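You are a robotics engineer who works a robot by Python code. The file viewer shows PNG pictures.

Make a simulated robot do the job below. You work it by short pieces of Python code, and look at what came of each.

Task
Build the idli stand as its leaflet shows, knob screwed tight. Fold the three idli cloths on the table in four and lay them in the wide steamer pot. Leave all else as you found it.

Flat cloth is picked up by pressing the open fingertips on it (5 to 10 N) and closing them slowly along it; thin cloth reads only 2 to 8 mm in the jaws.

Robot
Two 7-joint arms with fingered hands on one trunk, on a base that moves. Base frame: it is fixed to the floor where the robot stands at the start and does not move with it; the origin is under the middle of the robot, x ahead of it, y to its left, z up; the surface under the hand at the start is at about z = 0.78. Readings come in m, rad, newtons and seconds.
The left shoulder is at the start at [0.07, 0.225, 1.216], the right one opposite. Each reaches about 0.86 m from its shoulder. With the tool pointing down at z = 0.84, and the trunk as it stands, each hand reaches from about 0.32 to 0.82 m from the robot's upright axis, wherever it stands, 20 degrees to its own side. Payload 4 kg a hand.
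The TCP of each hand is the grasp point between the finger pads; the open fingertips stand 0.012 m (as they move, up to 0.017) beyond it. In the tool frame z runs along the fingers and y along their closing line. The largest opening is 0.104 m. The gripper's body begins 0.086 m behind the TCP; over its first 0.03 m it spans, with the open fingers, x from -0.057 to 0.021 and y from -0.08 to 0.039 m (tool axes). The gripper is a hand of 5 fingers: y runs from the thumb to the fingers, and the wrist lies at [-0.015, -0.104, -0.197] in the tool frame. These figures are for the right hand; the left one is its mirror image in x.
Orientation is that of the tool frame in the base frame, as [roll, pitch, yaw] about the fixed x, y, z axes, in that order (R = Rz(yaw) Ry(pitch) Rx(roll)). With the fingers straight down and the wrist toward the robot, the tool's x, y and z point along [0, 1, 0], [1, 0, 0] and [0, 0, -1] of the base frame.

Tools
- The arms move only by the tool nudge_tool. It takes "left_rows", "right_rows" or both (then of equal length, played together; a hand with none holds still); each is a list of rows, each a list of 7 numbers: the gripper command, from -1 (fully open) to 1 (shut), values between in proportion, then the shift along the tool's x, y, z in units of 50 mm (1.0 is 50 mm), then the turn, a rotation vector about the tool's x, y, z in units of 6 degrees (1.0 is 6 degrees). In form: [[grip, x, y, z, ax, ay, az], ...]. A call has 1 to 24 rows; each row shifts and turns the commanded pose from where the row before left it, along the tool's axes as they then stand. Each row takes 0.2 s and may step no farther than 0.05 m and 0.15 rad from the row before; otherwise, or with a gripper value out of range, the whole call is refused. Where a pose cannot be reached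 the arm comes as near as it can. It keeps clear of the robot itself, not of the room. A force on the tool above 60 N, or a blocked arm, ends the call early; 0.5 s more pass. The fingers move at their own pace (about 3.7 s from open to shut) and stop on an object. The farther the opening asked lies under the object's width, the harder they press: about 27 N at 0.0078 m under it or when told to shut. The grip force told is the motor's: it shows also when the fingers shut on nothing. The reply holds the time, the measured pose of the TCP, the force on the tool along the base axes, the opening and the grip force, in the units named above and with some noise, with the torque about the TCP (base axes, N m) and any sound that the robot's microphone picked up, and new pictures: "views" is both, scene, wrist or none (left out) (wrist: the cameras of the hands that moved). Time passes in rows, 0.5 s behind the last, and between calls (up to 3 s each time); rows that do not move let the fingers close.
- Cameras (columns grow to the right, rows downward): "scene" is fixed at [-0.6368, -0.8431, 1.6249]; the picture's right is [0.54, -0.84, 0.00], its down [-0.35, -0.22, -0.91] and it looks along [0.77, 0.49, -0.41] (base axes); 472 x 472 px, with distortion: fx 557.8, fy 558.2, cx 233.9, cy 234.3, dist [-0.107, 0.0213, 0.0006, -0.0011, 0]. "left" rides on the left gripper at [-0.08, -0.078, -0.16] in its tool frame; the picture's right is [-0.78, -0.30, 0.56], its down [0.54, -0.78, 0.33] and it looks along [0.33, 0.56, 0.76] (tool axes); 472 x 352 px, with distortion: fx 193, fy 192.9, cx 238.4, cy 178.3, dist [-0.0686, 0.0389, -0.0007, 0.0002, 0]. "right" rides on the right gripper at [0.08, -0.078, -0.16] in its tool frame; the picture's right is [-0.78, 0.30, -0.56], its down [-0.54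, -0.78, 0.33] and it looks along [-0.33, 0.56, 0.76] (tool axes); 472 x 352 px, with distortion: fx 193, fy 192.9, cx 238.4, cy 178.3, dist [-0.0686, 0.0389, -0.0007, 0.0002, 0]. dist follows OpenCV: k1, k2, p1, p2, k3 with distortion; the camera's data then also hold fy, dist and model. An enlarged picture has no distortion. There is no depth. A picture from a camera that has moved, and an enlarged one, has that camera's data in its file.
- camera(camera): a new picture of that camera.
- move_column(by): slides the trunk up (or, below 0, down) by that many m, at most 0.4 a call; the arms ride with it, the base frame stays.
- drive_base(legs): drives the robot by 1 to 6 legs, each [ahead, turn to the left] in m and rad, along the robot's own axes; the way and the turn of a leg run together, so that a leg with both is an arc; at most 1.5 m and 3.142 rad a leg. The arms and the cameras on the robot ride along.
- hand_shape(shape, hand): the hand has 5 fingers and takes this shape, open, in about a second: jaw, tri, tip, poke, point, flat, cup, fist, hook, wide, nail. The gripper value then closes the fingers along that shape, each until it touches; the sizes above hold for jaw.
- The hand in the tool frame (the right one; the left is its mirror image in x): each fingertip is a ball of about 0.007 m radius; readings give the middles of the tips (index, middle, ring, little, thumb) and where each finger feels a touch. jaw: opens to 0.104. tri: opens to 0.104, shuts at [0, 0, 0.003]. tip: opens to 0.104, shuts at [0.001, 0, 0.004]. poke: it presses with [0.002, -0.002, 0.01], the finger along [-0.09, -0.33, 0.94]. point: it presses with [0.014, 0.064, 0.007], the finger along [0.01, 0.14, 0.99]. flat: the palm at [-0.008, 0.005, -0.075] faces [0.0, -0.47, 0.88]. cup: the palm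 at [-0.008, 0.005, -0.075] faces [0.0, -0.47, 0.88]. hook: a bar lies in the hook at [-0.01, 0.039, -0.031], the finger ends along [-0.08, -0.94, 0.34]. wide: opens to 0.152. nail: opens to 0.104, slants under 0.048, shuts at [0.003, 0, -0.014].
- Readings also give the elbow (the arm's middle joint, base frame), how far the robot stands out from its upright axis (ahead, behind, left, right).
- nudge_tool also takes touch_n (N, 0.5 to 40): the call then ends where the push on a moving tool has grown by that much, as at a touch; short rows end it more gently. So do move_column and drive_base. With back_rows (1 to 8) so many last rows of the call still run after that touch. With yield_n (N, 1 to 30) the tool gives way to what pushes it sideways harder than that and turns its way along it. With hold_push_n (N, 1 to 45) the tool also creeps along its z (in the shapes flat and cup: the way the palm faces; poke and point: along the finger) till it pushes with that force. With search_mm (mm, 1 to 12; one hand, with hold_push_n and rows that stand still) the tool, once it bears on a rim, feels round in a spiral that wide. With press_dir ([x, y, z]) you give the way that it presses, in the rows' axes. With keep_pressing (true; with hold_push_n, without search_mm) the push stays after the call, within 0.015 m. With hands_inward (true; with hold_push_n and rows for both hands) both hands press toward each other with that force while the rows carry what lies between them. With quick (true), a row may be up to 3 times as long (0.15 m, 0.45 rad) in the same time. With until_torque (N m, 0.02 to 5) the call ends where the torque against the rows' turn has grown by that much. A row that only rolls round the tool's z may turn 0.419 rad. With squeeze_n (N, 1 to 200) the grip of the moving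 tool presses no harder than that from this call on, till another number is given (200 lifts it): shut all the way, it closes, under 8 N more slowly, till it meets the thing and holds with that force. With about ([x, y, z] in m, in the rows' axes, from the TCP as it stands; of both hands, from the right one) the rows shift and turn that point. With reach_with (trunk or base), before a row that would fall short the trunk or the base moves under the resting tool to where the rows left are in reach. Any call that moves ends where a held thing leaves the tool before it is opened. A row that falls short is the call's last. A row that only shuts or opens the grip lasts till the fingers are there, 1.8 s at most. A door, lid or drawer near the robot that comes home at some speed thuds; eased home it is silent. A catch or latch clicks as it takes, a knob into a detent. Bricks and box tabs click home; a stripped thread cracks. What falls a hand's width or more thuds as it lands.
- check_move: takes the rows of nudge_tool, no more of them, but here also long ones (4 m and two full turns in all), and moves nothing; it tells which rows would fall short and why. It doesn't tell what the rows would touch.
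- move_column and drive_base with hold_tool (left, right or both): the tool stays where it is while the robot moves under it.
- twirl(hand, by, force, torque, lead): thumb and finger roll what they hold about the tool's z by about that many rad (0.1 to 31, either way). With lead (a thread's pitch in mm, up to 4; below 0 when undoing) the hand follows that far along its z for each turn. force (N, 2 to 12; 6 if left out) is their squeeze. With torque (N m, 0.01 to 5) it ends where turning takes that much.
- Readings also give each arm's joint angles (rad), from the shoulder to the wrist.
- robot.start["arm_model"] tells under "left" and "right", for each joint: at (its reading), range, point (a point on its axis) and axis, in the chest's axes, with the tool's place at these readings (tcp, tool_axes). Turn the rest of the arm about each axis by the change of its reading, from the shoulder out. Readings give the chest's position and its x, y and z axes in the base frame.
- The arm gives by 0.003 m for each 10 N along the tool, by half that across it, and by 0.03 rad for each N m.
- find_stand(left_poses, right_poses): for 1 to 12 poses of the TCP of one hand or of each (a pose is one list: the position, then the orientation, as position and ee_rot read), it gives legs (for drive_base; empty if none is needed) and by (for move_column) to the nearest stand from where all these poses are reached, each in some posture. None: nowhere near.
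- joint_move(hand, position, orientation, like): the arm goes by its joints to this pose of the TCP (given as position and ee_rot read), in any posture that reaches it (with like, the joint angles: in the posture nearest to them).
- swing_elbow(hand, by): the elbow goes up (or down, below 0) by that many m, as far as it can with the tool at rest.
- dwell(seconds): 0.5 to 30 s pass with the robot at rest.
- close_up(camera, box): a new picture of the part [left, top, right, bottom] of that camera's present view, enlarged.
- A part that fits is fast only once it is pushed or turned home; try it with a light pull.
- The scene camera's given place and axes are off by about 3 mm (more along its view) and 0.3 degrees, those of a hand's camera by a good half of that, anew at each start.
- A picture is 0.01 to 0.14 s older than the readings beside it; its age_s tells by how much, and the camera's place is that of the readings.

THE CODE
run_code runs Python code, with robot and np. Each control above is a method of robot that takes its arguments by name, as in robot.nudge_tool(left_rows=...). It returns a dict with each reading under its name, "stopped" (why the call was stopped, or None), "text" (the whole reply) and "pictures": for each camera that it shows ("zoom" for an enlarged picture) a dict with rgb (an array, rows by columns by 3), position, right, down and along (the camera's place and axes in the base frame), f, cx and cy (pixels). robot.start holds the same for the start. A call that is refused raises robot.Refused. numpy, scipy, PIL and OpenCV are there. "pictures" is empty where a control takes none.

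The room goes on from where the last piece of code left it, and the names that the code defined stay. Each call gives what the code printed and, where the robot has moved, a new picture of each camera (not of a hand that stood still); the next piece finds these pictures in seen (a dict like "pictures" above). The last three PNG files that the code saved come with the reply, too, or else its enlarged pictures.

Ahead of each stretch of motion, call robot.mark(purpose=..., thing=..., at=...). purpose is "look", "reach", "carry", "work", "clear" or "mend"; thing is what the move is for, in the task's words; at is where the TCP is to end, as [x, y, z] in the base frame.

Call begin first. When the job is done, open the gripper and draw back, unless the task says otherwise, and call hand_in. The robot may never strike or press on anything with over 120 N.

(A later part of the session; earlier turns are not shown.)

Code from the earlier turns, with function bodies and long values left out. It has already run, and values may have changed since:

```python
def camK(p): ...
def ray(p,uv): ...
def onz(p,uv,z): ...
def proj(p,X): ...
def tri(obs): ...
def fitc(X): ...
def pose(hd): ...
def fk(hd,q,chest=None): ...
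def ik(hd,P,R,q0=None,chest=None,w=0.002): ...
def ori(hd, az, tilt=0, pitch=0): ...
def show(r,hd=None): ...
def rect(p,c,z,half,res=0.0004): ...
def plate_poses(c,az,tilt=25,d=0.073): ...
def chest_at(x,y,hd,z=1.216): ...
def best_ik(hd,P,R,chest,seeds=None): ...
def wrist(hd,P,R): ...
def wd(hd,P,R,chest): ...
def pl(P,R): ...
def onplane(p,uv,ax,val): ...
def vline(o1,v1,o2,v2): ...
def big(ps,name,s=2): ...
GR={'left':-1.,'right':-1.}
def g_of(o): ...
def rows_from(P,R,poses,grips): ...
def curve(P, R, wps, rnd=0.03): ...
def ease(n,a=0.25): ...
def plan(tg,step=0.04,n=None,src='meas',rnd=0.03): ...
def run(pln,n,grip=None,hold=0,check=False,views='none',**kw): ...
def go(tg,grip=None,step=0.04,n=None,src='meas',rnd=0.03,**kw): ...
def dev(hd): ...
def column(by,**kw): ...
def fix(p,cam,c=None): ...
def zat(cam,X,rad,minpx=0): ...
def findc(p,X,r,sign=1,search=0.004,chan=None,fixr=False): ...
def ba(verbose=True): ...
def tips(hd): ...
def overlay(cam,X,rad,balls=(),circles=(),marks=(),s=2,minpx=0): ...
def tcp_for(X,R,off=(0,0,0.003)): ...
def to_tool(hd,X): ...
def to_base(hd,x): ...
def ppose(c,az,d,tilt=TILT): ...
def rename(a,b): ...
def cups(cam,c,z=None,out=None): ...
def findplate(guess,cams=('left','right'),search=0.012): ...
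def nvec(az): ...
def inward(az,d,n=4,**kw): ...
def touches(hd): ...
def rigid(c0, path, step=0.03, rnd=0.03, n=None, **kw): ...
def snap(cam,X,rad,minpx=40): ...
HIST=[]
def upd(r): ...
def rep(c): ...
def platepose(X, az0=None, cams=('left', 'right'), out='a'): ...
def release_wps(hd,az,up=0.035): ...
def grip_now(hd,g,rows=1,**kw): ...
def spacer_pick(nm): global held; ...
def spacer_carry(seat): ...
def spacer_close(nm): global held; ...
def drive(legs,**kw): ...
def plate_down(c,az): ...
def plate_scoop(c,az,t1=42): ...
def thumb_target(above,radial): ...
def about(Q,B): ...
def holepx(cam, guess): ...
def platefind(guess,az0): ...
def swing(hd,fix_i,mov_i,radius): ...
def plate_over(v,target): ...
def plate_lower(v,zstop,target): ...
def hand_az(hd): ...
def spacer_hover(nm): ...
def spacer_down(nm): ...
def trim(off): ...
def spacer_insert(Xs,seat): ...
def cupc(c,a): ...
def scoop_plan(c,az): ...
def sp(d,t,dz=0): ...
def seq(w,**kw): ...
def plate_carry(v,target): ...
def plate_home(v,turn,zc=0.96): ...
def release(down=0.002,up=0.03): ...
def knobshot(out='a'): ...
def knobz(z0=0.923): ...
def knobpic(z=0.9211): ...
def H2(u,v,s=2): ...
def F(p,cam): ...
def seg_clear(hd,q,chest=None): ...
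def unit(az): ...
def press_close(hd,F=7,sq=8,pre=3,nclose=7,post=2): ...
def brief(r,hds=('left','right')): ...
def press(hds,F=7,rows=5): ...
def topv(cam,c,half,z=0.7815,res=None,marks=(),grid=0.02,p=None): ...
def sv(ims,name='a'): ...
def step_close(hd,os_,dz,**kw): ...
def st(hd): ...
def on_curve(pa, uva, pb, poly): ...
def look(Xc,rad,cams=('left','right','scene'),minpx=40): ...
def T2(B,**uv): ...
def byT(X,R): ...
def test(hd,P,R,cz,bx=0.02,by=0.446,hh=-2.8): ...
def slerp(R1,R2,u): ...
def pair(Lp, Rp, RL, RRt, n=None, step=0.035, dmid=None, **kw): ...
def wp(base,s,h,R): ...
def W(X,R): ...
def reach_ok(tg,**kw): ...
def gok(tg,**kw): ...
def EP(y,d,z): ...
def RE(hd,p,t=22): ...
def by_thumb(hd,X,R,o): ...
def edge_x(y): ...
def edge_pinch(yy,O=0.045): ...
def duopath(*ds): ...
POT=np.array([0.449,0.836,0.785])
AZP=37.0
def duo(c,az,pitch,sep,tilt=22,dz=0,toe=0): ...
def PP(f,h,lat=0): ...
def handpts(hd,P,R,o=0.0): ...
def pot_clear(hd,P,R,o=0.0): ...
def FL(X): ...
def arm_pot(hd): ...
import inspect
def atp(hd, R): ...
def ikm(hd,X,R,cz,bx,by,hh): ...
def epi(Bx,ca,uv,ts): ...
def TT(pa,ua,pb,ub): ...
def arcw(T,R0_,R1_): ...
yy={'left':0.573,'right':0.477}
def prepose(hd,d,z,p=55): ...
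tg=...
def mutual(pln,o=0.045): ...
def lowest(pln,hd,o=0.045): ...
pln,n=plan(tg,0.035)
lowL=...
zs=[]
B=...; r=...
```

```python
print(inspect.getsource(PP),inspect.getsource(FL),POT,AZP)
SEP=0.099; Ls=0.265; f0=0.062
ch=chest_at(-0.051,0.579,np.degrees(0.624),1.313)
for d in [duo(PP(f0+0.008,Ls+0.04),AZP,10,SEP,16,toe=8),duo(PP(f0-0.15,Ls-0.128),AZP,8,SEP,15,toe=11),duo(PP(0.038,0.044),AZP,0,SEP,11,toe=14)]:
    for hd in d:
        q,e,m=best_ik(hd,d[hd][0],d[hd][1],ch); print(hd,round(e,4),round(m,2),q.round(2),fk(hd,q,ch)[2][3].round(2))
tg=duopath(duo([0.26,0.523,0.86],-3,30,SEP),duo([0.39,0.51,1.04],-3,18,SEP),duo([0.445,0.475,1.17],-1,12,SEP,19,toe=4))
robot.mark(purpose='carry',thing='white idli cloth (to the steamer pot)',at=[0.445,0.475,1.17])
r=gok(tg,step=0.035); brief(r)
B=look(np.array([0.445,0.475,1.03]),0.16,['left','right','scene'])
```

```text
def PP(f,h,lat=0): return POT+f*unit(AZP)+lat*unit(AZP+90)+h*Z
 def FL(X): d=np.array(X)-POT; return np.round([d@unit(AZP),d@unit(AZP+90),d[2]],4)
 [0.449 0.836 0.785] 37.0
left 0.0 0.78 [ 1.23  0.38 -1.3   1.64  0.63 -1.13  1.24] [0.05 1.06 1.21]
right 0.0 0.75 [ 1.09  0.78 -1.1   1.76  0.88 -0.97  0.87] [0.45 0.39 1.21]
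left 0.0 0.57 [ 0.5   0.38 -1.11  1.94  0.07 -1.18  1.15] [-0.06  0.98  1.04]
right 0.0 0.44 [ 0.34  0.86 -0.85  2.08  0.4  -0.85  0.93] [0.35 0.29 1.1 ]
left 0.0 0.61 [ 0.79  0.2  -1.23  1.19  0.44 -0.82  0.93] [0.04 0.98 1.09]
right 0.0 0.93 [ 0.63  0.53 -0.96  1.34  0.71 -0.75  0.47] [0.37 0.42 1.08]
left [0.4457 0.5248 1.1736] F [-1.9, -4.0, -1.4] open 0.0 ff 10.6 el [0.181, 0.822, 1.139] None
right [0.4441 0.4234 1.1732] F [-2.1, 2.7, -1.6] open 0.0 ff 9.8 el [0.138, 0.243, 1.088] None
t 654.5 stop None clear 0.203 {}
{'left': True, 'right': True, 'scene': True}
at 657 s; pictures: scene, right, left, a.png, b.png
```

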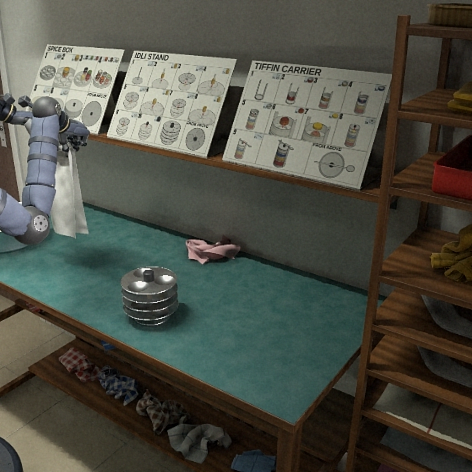

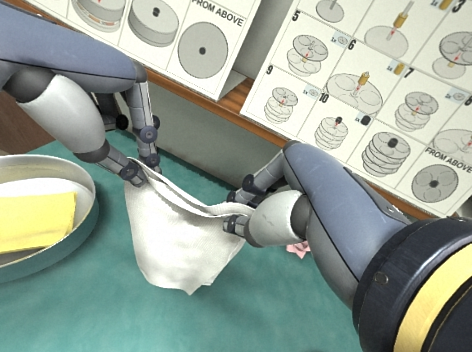

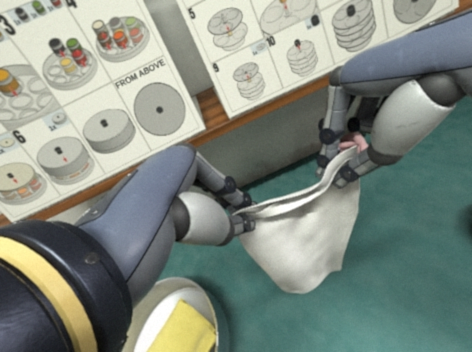

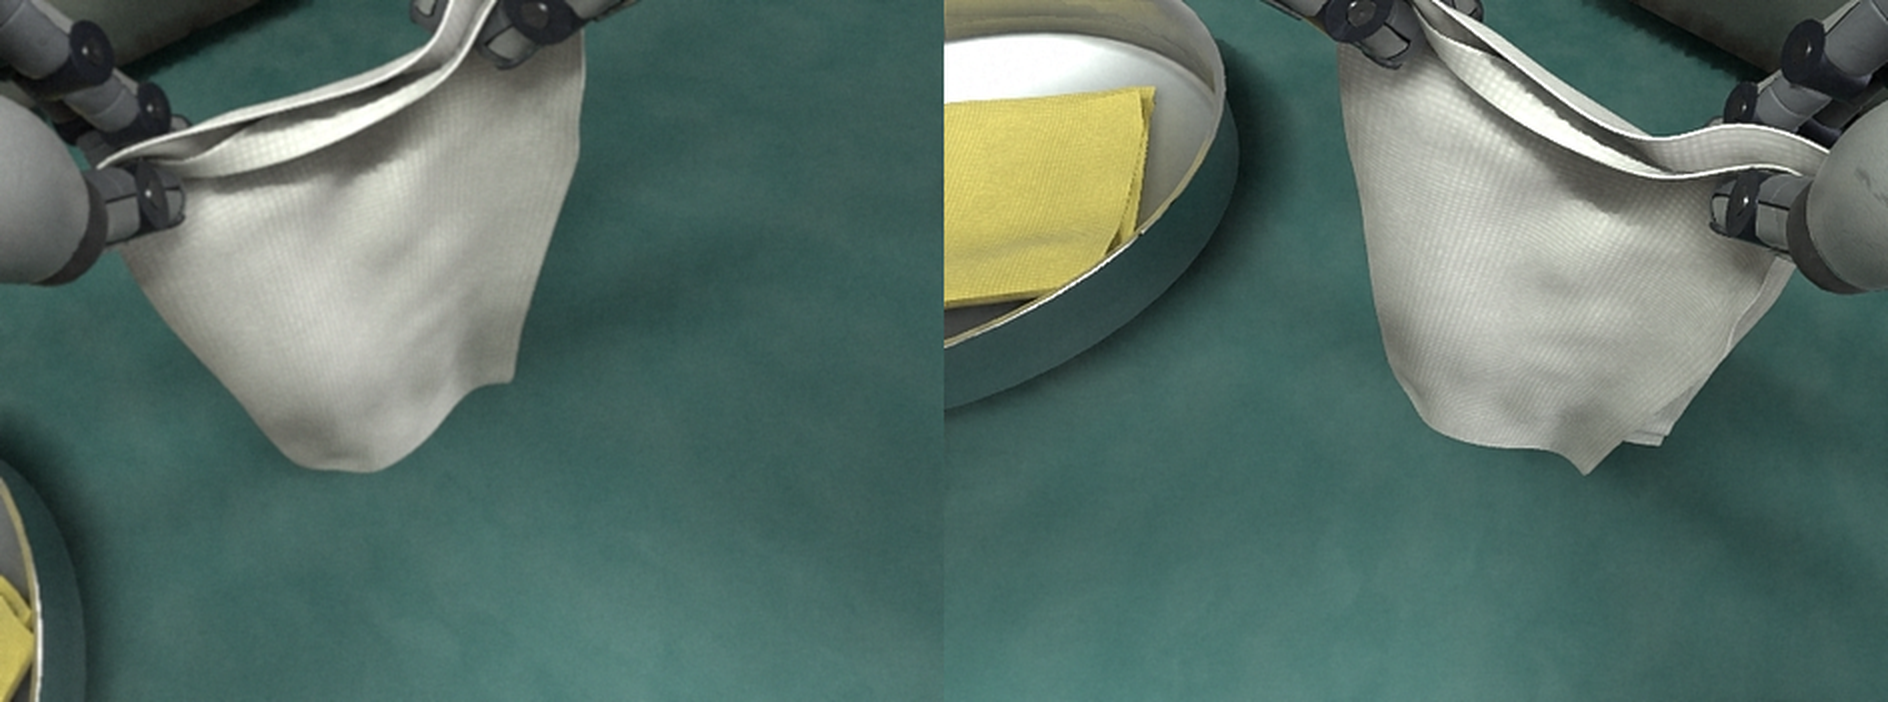

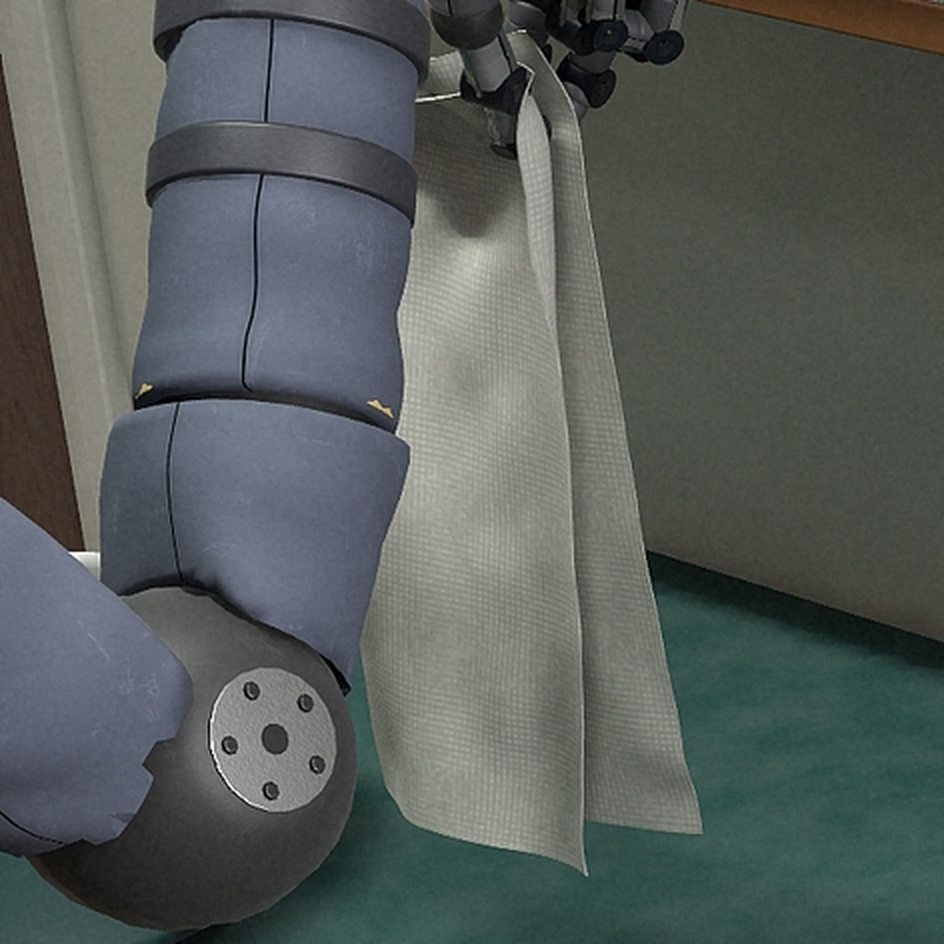

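```python
print(T2(B,right=(641,474),scene=(586,876)),T2(B,right=(718,445),scene=(702,833)),T2(B,left=(513,381),right=(641,474)))
robot.mark(purpose='carry',thing='white idli cloth (to the steamer pot)',at=[0.49,0.87,1.17])
r=drive([[0.12,0.62]]); brief(r)
c=(pose('left')[0]+pose('right')[0])/2; print(FL(c))
B=look(PP(0.02,0.06),0.15,['left','right'])
```

```text
(array([0.4233, 0.4195, 0.8969]), [[-0.9, 0.7], [1.4, -0.5]]) (array([0.448 , 0.3877, 0.9112]), [[0.8, -0.7], [-1.3, 0.6]]) (array([0.4206, 0.4196, 0.9082]), [[-0.7, -1.2], [-0.6, 1.2]])
base [-0.0461, 0.5778, 0.632] None
left [0.4539 0.9206 1.1719] F [1.3, -4.0, -1.0] open 0.0 ff 10.0 el [0.064, 1.006, 1.138] None
right [0.5114 0.837  1.1733] F [0.2, 0.8, -1.2] open 0.0 ff 10.1 el [0.368, 0.512, 1.088] None
t 659.2 stop None clear 0.354 {}
[0.0526 0.0139 0.3876]
{'left': True, 'right': True}
at 661 s; pictures: scene, right, left, a.png
```

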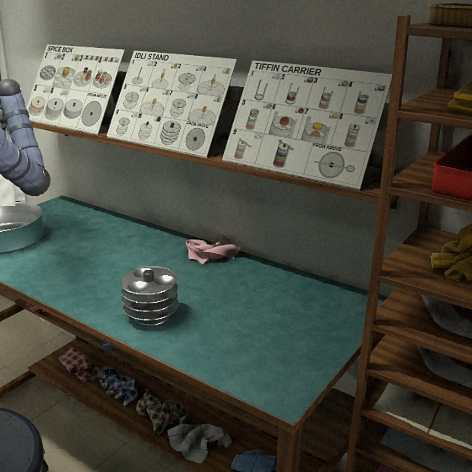

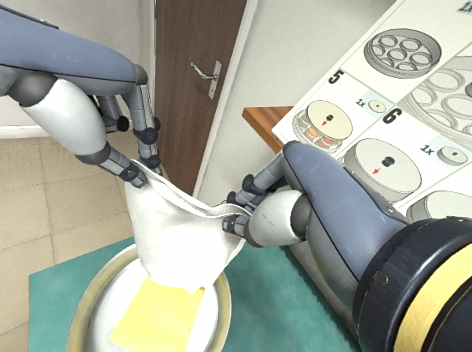

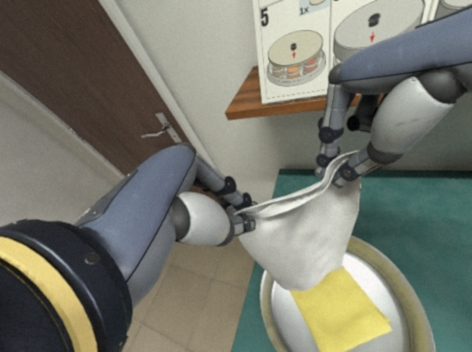

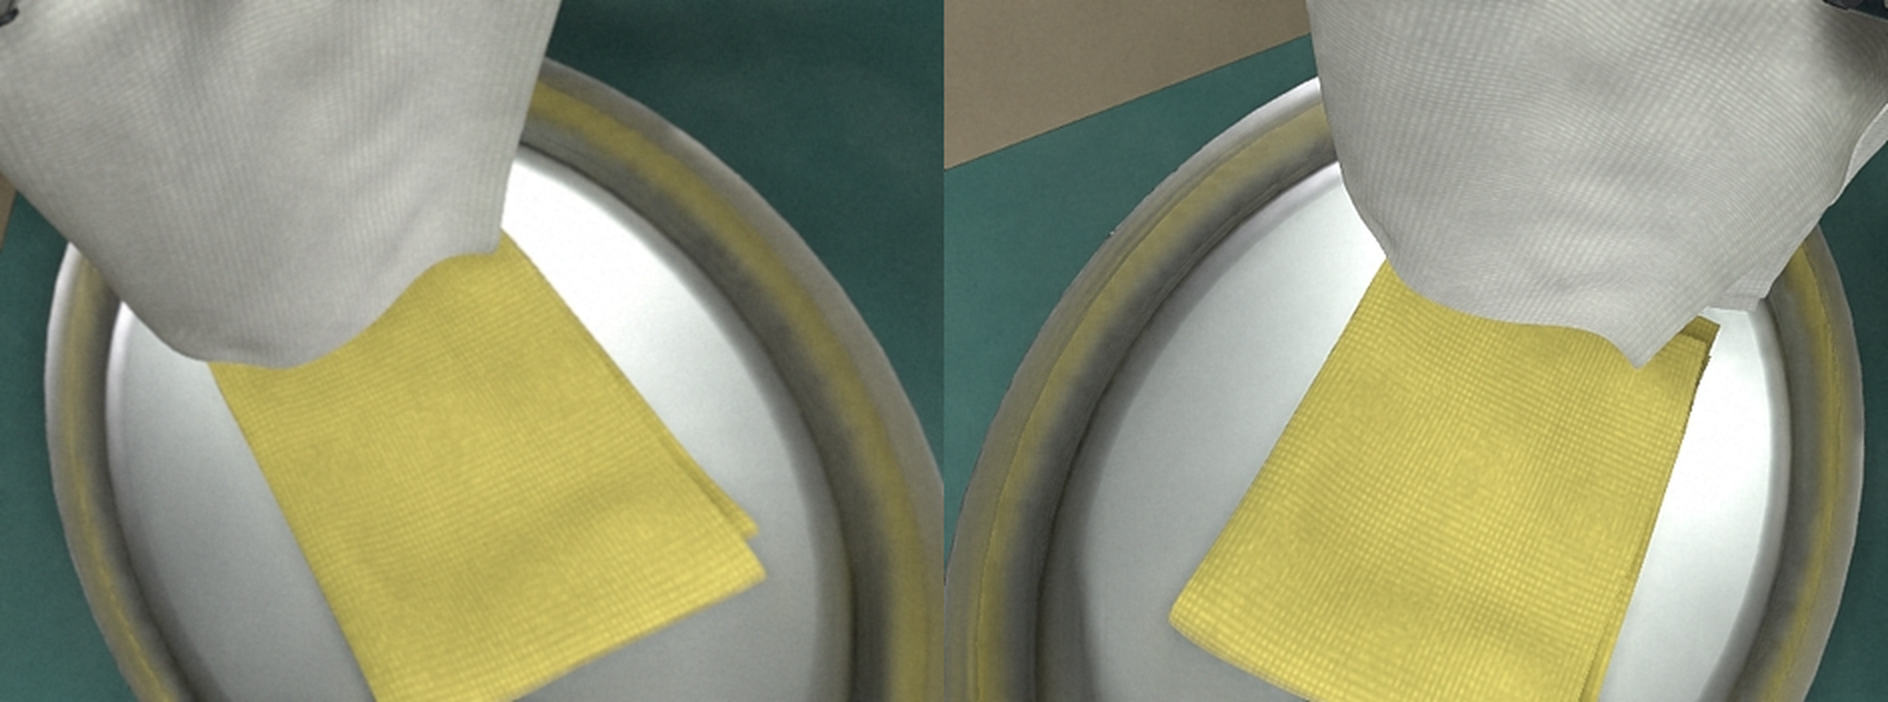

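```python
SEP=0.097; Ls=0.265; la=0.004
tg=duopath(duo(PP(0.095,Ls+0.035,la),AZP,10,SEP,16,toe=8),duo(PP(0.082,Ls+0.006,la),AZP,9,SEP,15,toe=10),duo(PP(0.035,Ls-0.010,la),AZP,8,SEP,15,toe=11),duo(PP(-0.085,Ls-0.122,la),AZP,8,SEP,15,toe=11))
pln,n=plan(tg,0.02,rnd=0.02); print(n,mutual(pln,0).min(),[min(pot_clear(hd,P,R)[0] for P,R in pln[hd][2]) for hd in pln])
robot.mark(purpose='work',thing='white idli cloth (second fold, in the pot)',at=[float(v) for v in PP(-0.085,Ls-0.122,la)])
r=gok(tg,step=0.02,rnd=0.02); brief(r); print(arm_pot('left'),arm_pot('right'))
B=look(PP(0.0,0.04),0.14,['left','right','scene'])
```

```text
22 0.014 [np.float64(0.0534), np.float64(0.0551)]
left [0.3487 0.8262 0.9304] F [1.2, -3.2, 0.1] open 0.0 ff 10.0 el [-0.068, 0.962, 1.031] None
right [0.4073 0.7476 0.9314] F [1.2, -1.7, 1.2] open 0.0 ff 10.3 el [0.222, 0.349, 1.006] None
t 665.4 stop None clear 0.196 {}
0.198 0.196
{'left': True, 'right': True, 'scene': True}
at 666 s; pictures: scene, right, left, a.png, b.png
```

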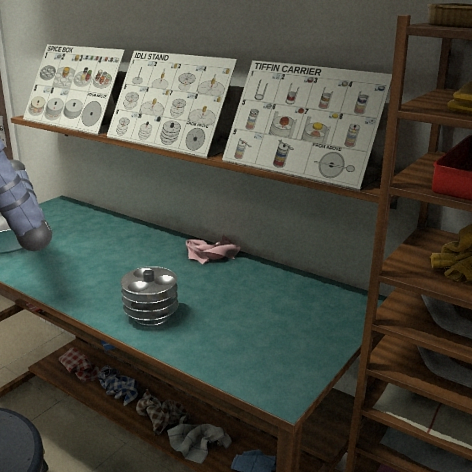

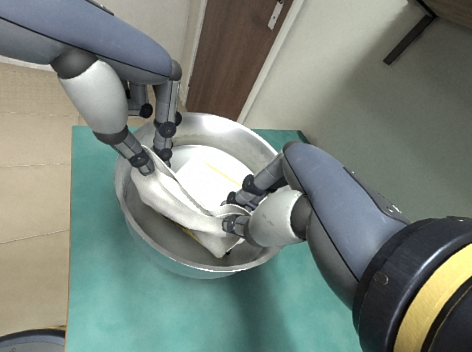

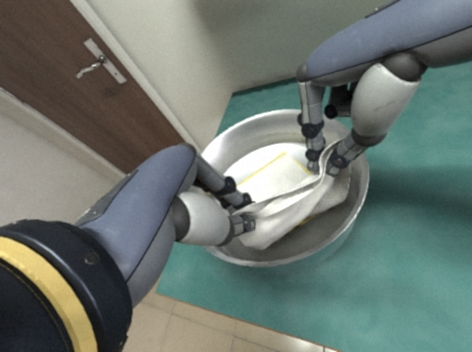

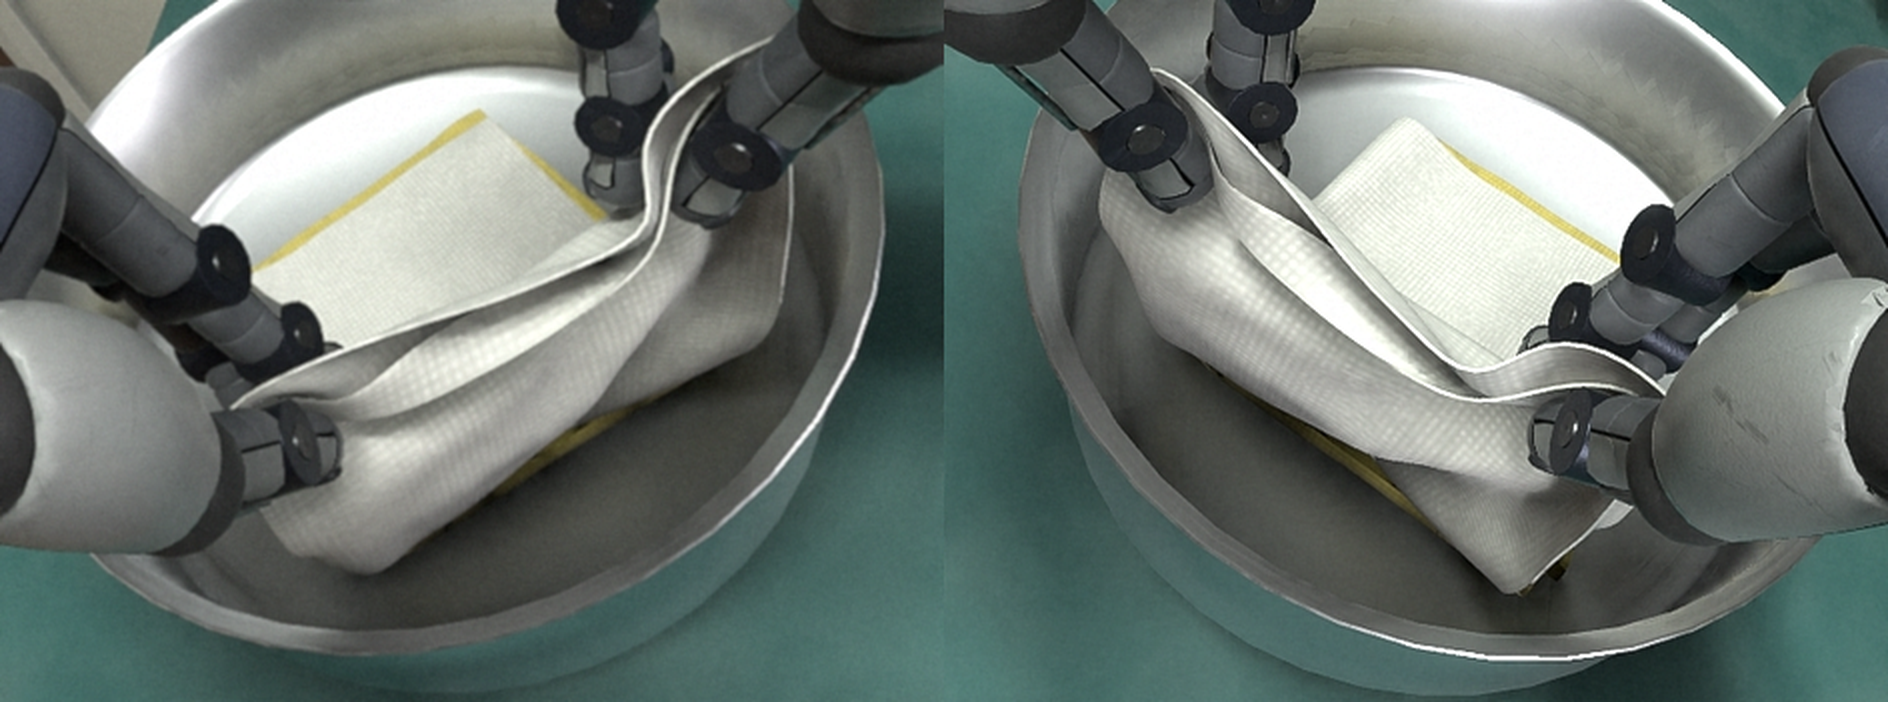

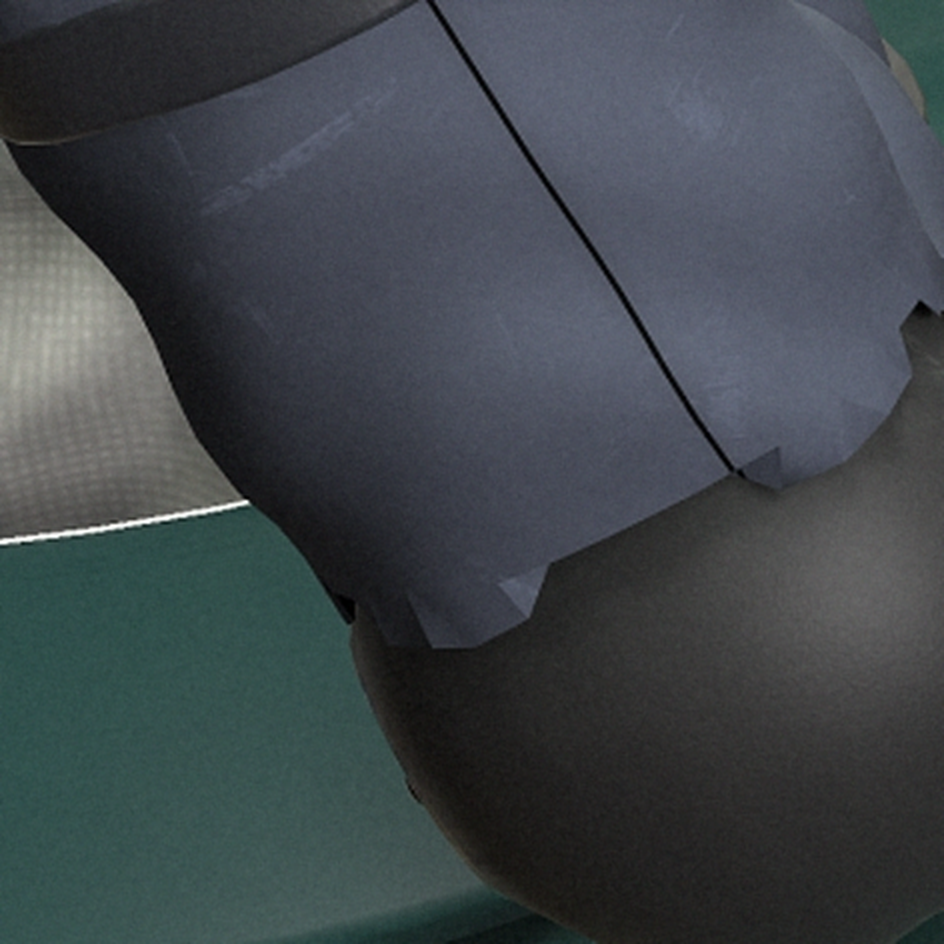

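```python
for z in (0.792,0.798):
    print(z,'right-far',FL(onz(B['left'],H2(484,121),z)),'mid',FL(onz(B['left'],H2(350,213),z)),'left-far',FL(onz(B['right'],H2(466,118),z)),'mid',FL(onz(B['right'],H2(600,222),z)),'left side',FL(onz(B['right'],H2(385,187),z)),'right side',FL(onz(B['left'],H2(590,218),z)))
print([ (FL(np.array(h['left_position'])),FL(np.array(h['right_position']))) for h in HIST[157:163] if 'left_position' in h])
```

```text
0.792 right-far [ 0.0676 -0.0747  0.007 ] mid [ 0.0668 -0.0028  0.007 ] left-far [0.0732 0.0714 0.007 ] mid [ 0.0657 -0.0051  0.007 ] left side [0.0174 0.0738 0.007 ] right side [-0.0039 -0.0744  0.007 ]
0.798 right-far [ 0.0625 -0.0725  0.013 ] mid [ 0.0616 -0.002   0.013 ] left-far [0.0679 0.0694 0.013 ] mid [ 0.0606 -0.0056  0.013 ] left side [0.0132 0.0718 0.013 ] right side [-0.0076 -0.0722  0.013 ]
[(array([-0.0891,  0.0535,  0.1445]), array([-0.0881, -0.0533,  0.1433])), (array([0.0388, 0.0483, 0.0369]), array([ 0.0382, -0.0566,  0.0371])), (array([0.0372, 0.0515, 0.0386]), array([ 0.0374, -0.0544,  0.0391])), (array([0.0192, 0.0609, 0.1635]), array([ 0.02  , -0.0603,  0.1633])), (array([-0.0395, -0.3201,  0.1637]), array([-0.1127, -0.4164,  0.1632])), (array([ 0.0729, -0.2127,  0.1705]), array([-0.0454, -0.3863,  0.17  ]))]
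at 666 s; pictures: none, as the robot has not moved
```

```python
la=0.001
tg=duopath(duo(PP(-0.04,0.126,0.003),AZP,6,SEP,14,toe=12),duo(PP(0.003,0.085,la),AZP,3,SEP,12,toe=13),duo(PP(0.027,0.040,la),AZP,0,SEP,11,toe=14))
pln,n=plan(tg,0.02); print(n,mutual(pln,0).min(),[min(pot_clear(hd,P,R,0.028)[0] for P,R in pln[hd][2]) for hd in pln])
robot.mark(purpose='work',thing='white idli cloth (second fold, in the pot)',at=[float(v) for v in PP(0.027,0.04,la)])
r=gok(tg,step=0.02); brief(r); print(arm_pot('left'),arm_pot('right'))
B=look(PP(0.0,0.02),0.12,['left','right'])
```

```text
10 -0.007 [np.float64(0.0117), np.float64(0.0134)]
left [0.4418 0.8916 0.8289] F [-0.2, -3.6, -0.1] open 0.0 ff 10.1 el [0.02, 0.951, 1.059] None
right [0.4996 0.8149 0.8274] F [-0.2, 3.3, 0.7] open 0.0 ff 9.7 el [0.292, 0.451, 1.022] None
t 667.9 stop None clear 0.275 {}
0.093 0.092
{'left': True, 'right': True}
at 668 s; pictures: scene, right, left, a.png
```

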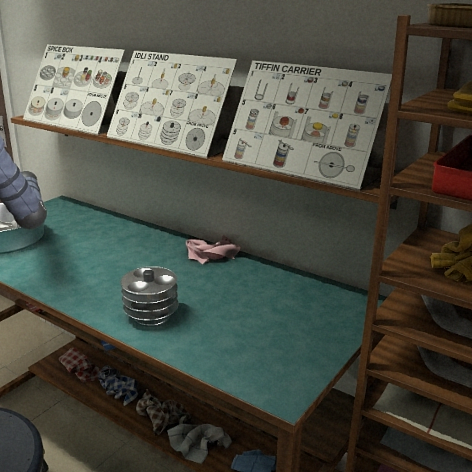

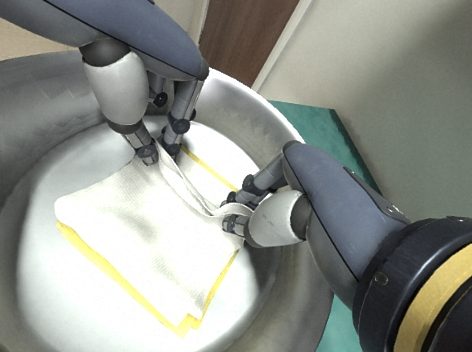

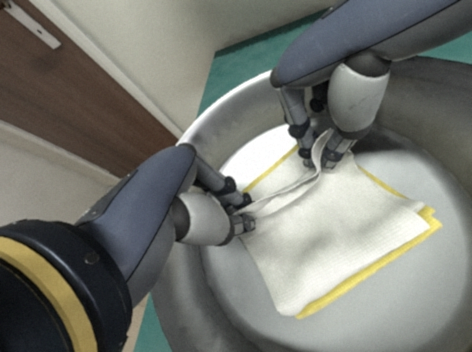

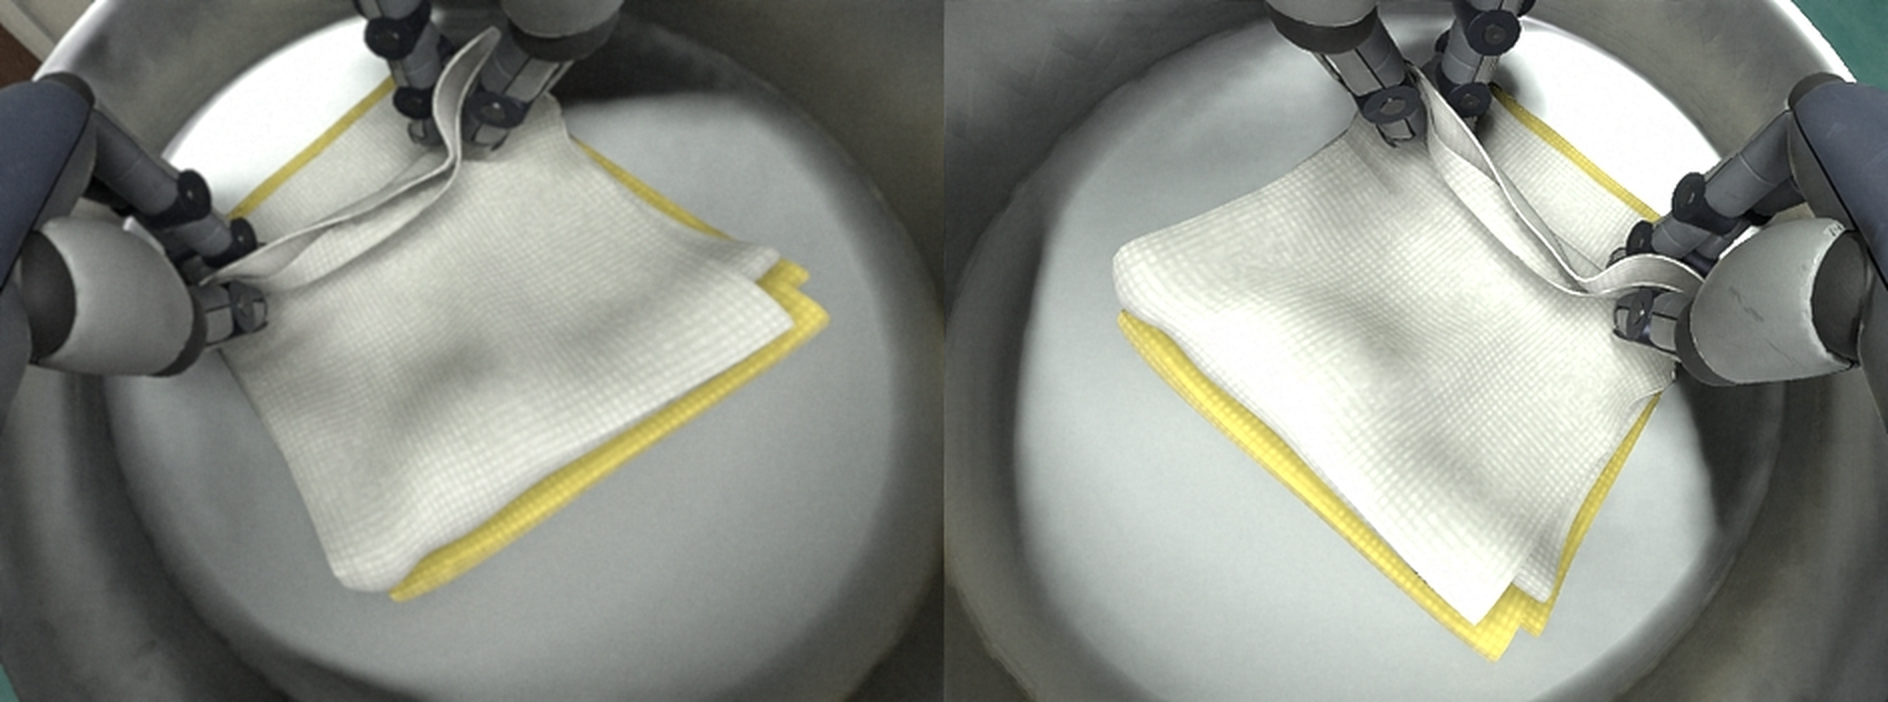

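```python
tg=duopath(duo(PP(0.035,0.056,0.001),AZP,2,SEP+0.002,11,toe=14),duo(PP(0.033,0.10,0.001),AZP,4,SEP+0.01,12,toe=13),duo(PP(0.015,0.165,0),AZP,8,SEP+0.03,16,toe=10))
pln,n=plan(tg,0.025,rnd=0.015); print(n,mutual(pln,0.022),[min(pot_clear(hd,P,R,0.022)[0] for P,R in pln[hd][2]) for hd in pln])
if min(min(pot_clear(hd,P,R,0.022)[0] for P,R in pln[hd][2]) for hd in pln)>0.005:
    robot.mark(purpose='clear',thing='white idli cloth (folded in four, in the pot)',at=[float(v) for v in PP(0.015,0.165)])
    g=g_of(0.022)
    r=upd(robot.nudge_tool(left_rows=[[g,0,0,0,0,0,0]]*3,right_rows=[[g,0,0,0,0,0,0]]*3,views='none')); GR['left']=GR['right']=g; brief(r)
    r=go(tg,step=0.025,rnd=0.015); brief(r)
    B=look(PP(0.0,0.02),0.12,['left','right'])
```

```text
7 [-0.005  0.002  0.009  0.02   0.033  0.044  0.049] [np.float64(0.0129), np.float64(0.0137)]
left [0.4408 0.8925 0.8286] F [-0.7, -2.6, -0.5] open 0.0228 ff 0.1 el [0.02, 0.952, 1.059] None
right [0.5001 0.8136 0.8272] F [1.0, 0.7, 0.0] open 0.0215 ff 0.1 el [0.292, 0.45, 1.022] None
t 669.5 stop None clear 0.275 {'left_mean force': [-0.6, -2.89, -0.37], 'right_mean force': [0.7, 1.45, 0.23]}
left [0.422  0.8966 0.9531] F [-1.1, -3.7, -1.3] open 0.0228 ff 0.1 el [-0.016, 0.985, 1.063] None
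right [0.4987 0.7936 0.953 ] F [0.7, 0.2, -3.9] open 0.0215 ff 0.0 el [0.293, 0.411, 1.023] None
t 671.3 stop None clear 0.239 {}
{'left': True, 'right': True}
at 671 s; pictures: scene, right, left, a.png
```

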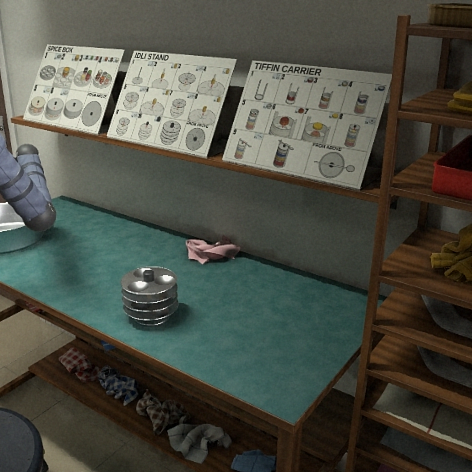

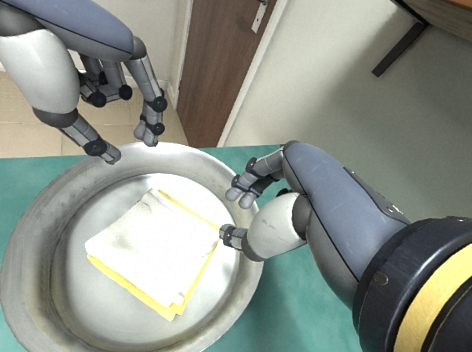

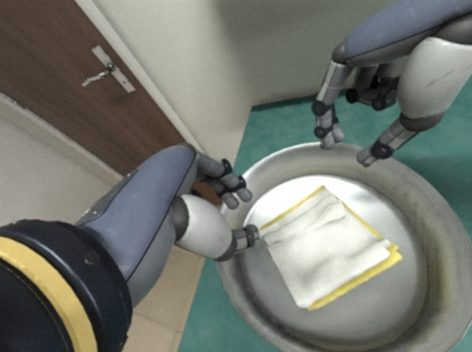

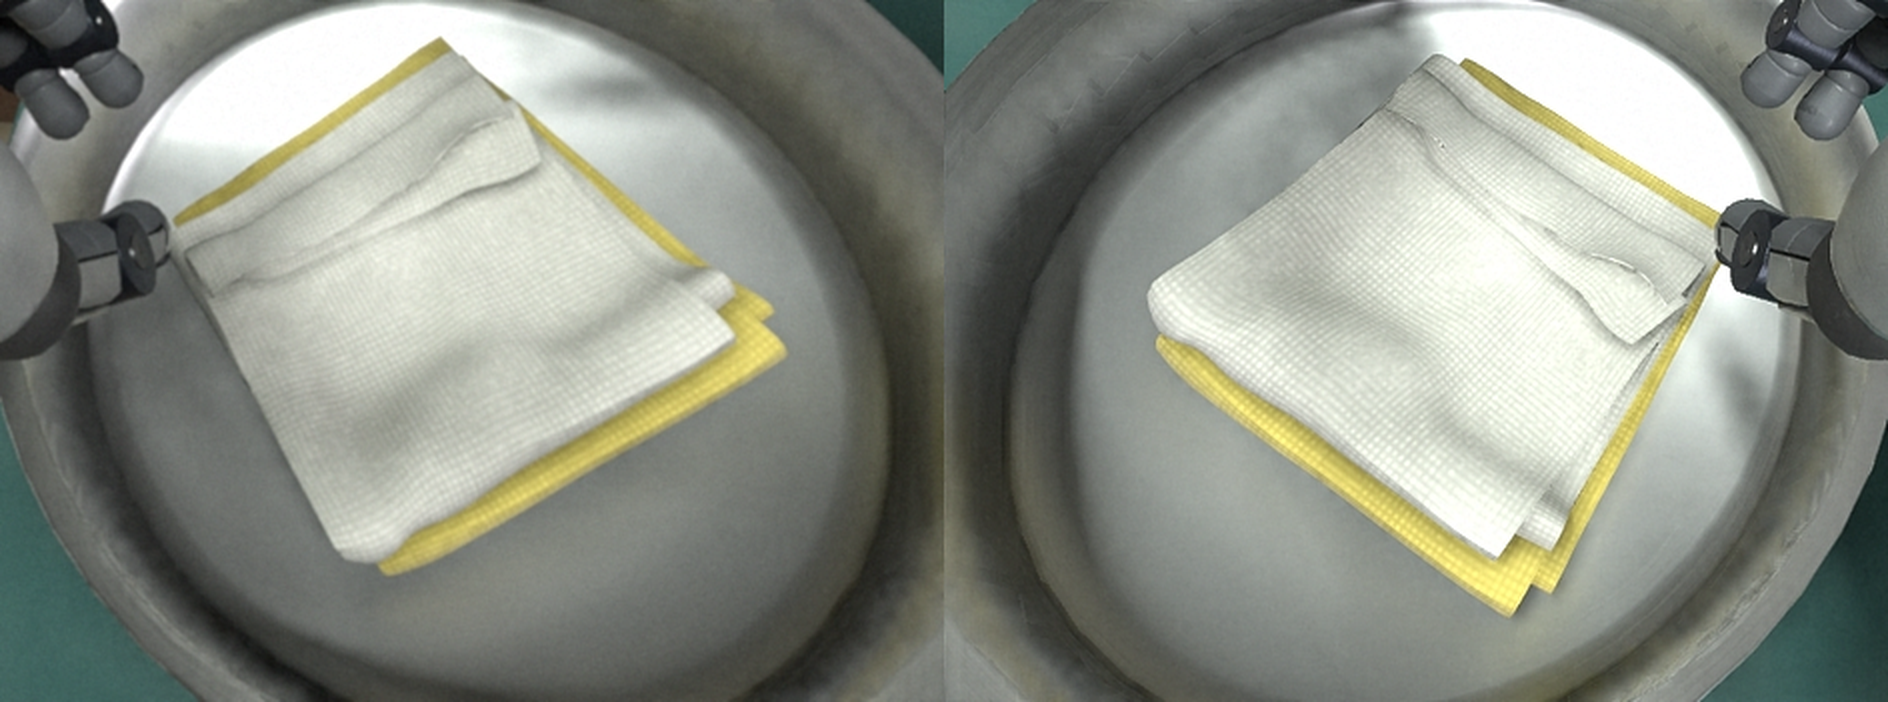

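```python
Ba=look(PP(0.03,0.015,-0.04),0.04,['left','right'])
import shutil; shutil.copy('a.png','c.png')
Bb=look(PP(0.03,0.015,0.04),0.04,['left','right'])
```

```text
{'left': True, 'right': True}
{'left': True, 'right': True}
at 671 s; pictures: c.png, a.png
```

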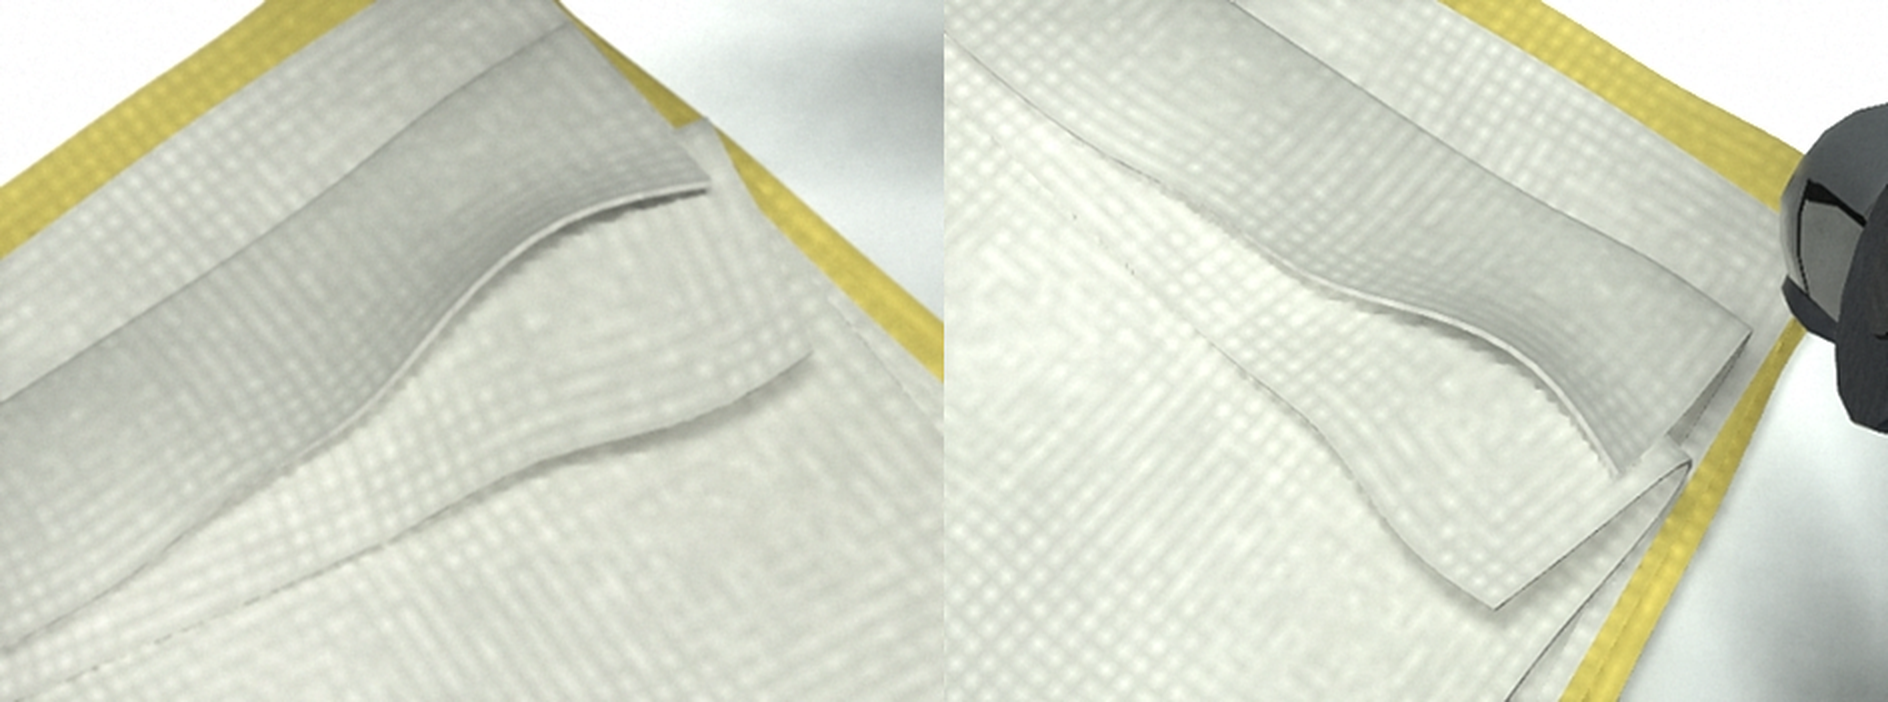

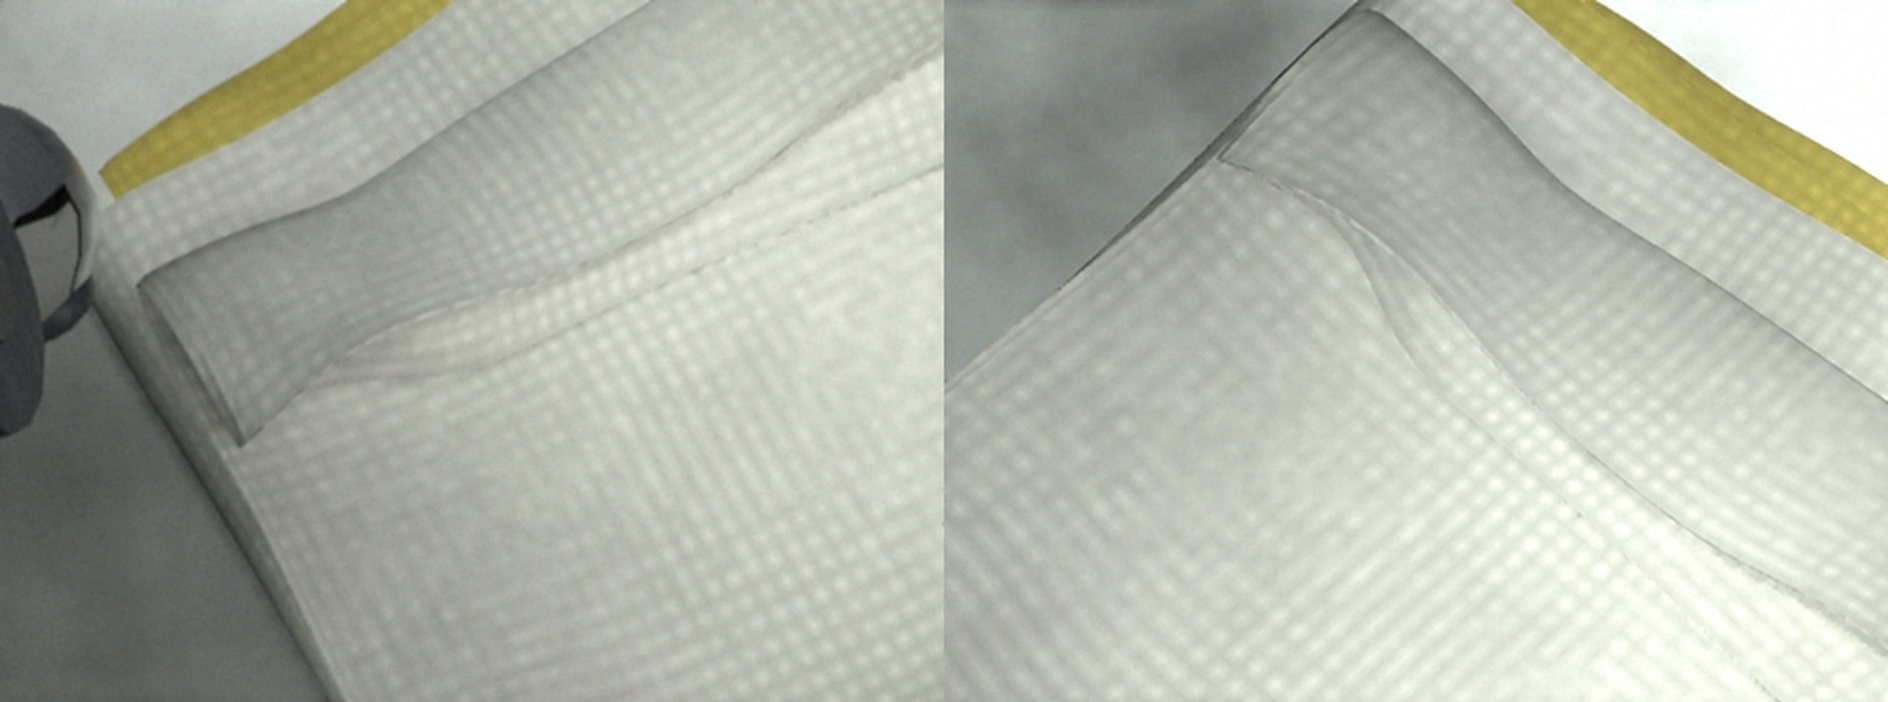

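```python
def F2(Bx,l,rr): X,res=T2(Bx,left=l,right=rr); return FL(X),np.abs(res).max()
print('outer corner R',F2(Ba,(707,187),(676,475)))
print('outer fold R',F2(Ba,(565,24),(805,332)))
print('inner corner R',F2(Ba,(812,353),(551,609)))
print('inner fold R',F2(Ba,(708,118),(747,461)))
print('corner L',F2(Bb,(242,444),(276,160)))
print('fold L',F2(Bb,(138,285),(428,10)))
print('spine R outer',F2(B,(734,340),(1497-944,558)),'spine R inner',F2(B,(734,292),(1550-944,549)))
print('yellow spine R',F2(B,(787,351),(1510-944,616)),'yellow far L',F2(B,(175,220),(1466-944,59)))
print('white spine L',F2(B,(340,553),(1149-944,298)))
```

```text
outer corner R (array([ 0.0241, -0.067 ,  0.0235]), np.float64(0.7))
outer fold R (array([ 0.0494, -0.072 ,  0.0169]), np.float64(0.6))
inner corner R (array([ 0.006 , -0.0629,  0.0207]), np.float64(0.7))
inner fold R (array([ 0.0307, -0.0733,  0.0215]), np.float64(0.3))
corner L (array([0.0288, 0.0672, 0.0228]), np.float64(0.3))
fold L (array([0.0515, 0.0682, 0.022 ]), np.float64(1.1))
spine R outer (array([-0.0685, -0.0607,  0.0287]), np.float64(0.5)) spine R inner (array([-0.0588, -0.0737,  0.024 ]), np.float64(0.3))
yellow spine R (array([-0.0772, -0.0738,  0.0173]), np.float64(0.2)) yellow far L (array([0.0744, 0.0653, 0.0043]), np.float64(0.3))
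white spine L (array([-0.0601,  0.0738,  0.0236]), np.float64(1.3))
at 671 s; pictures: none, as the robot has not moved
```

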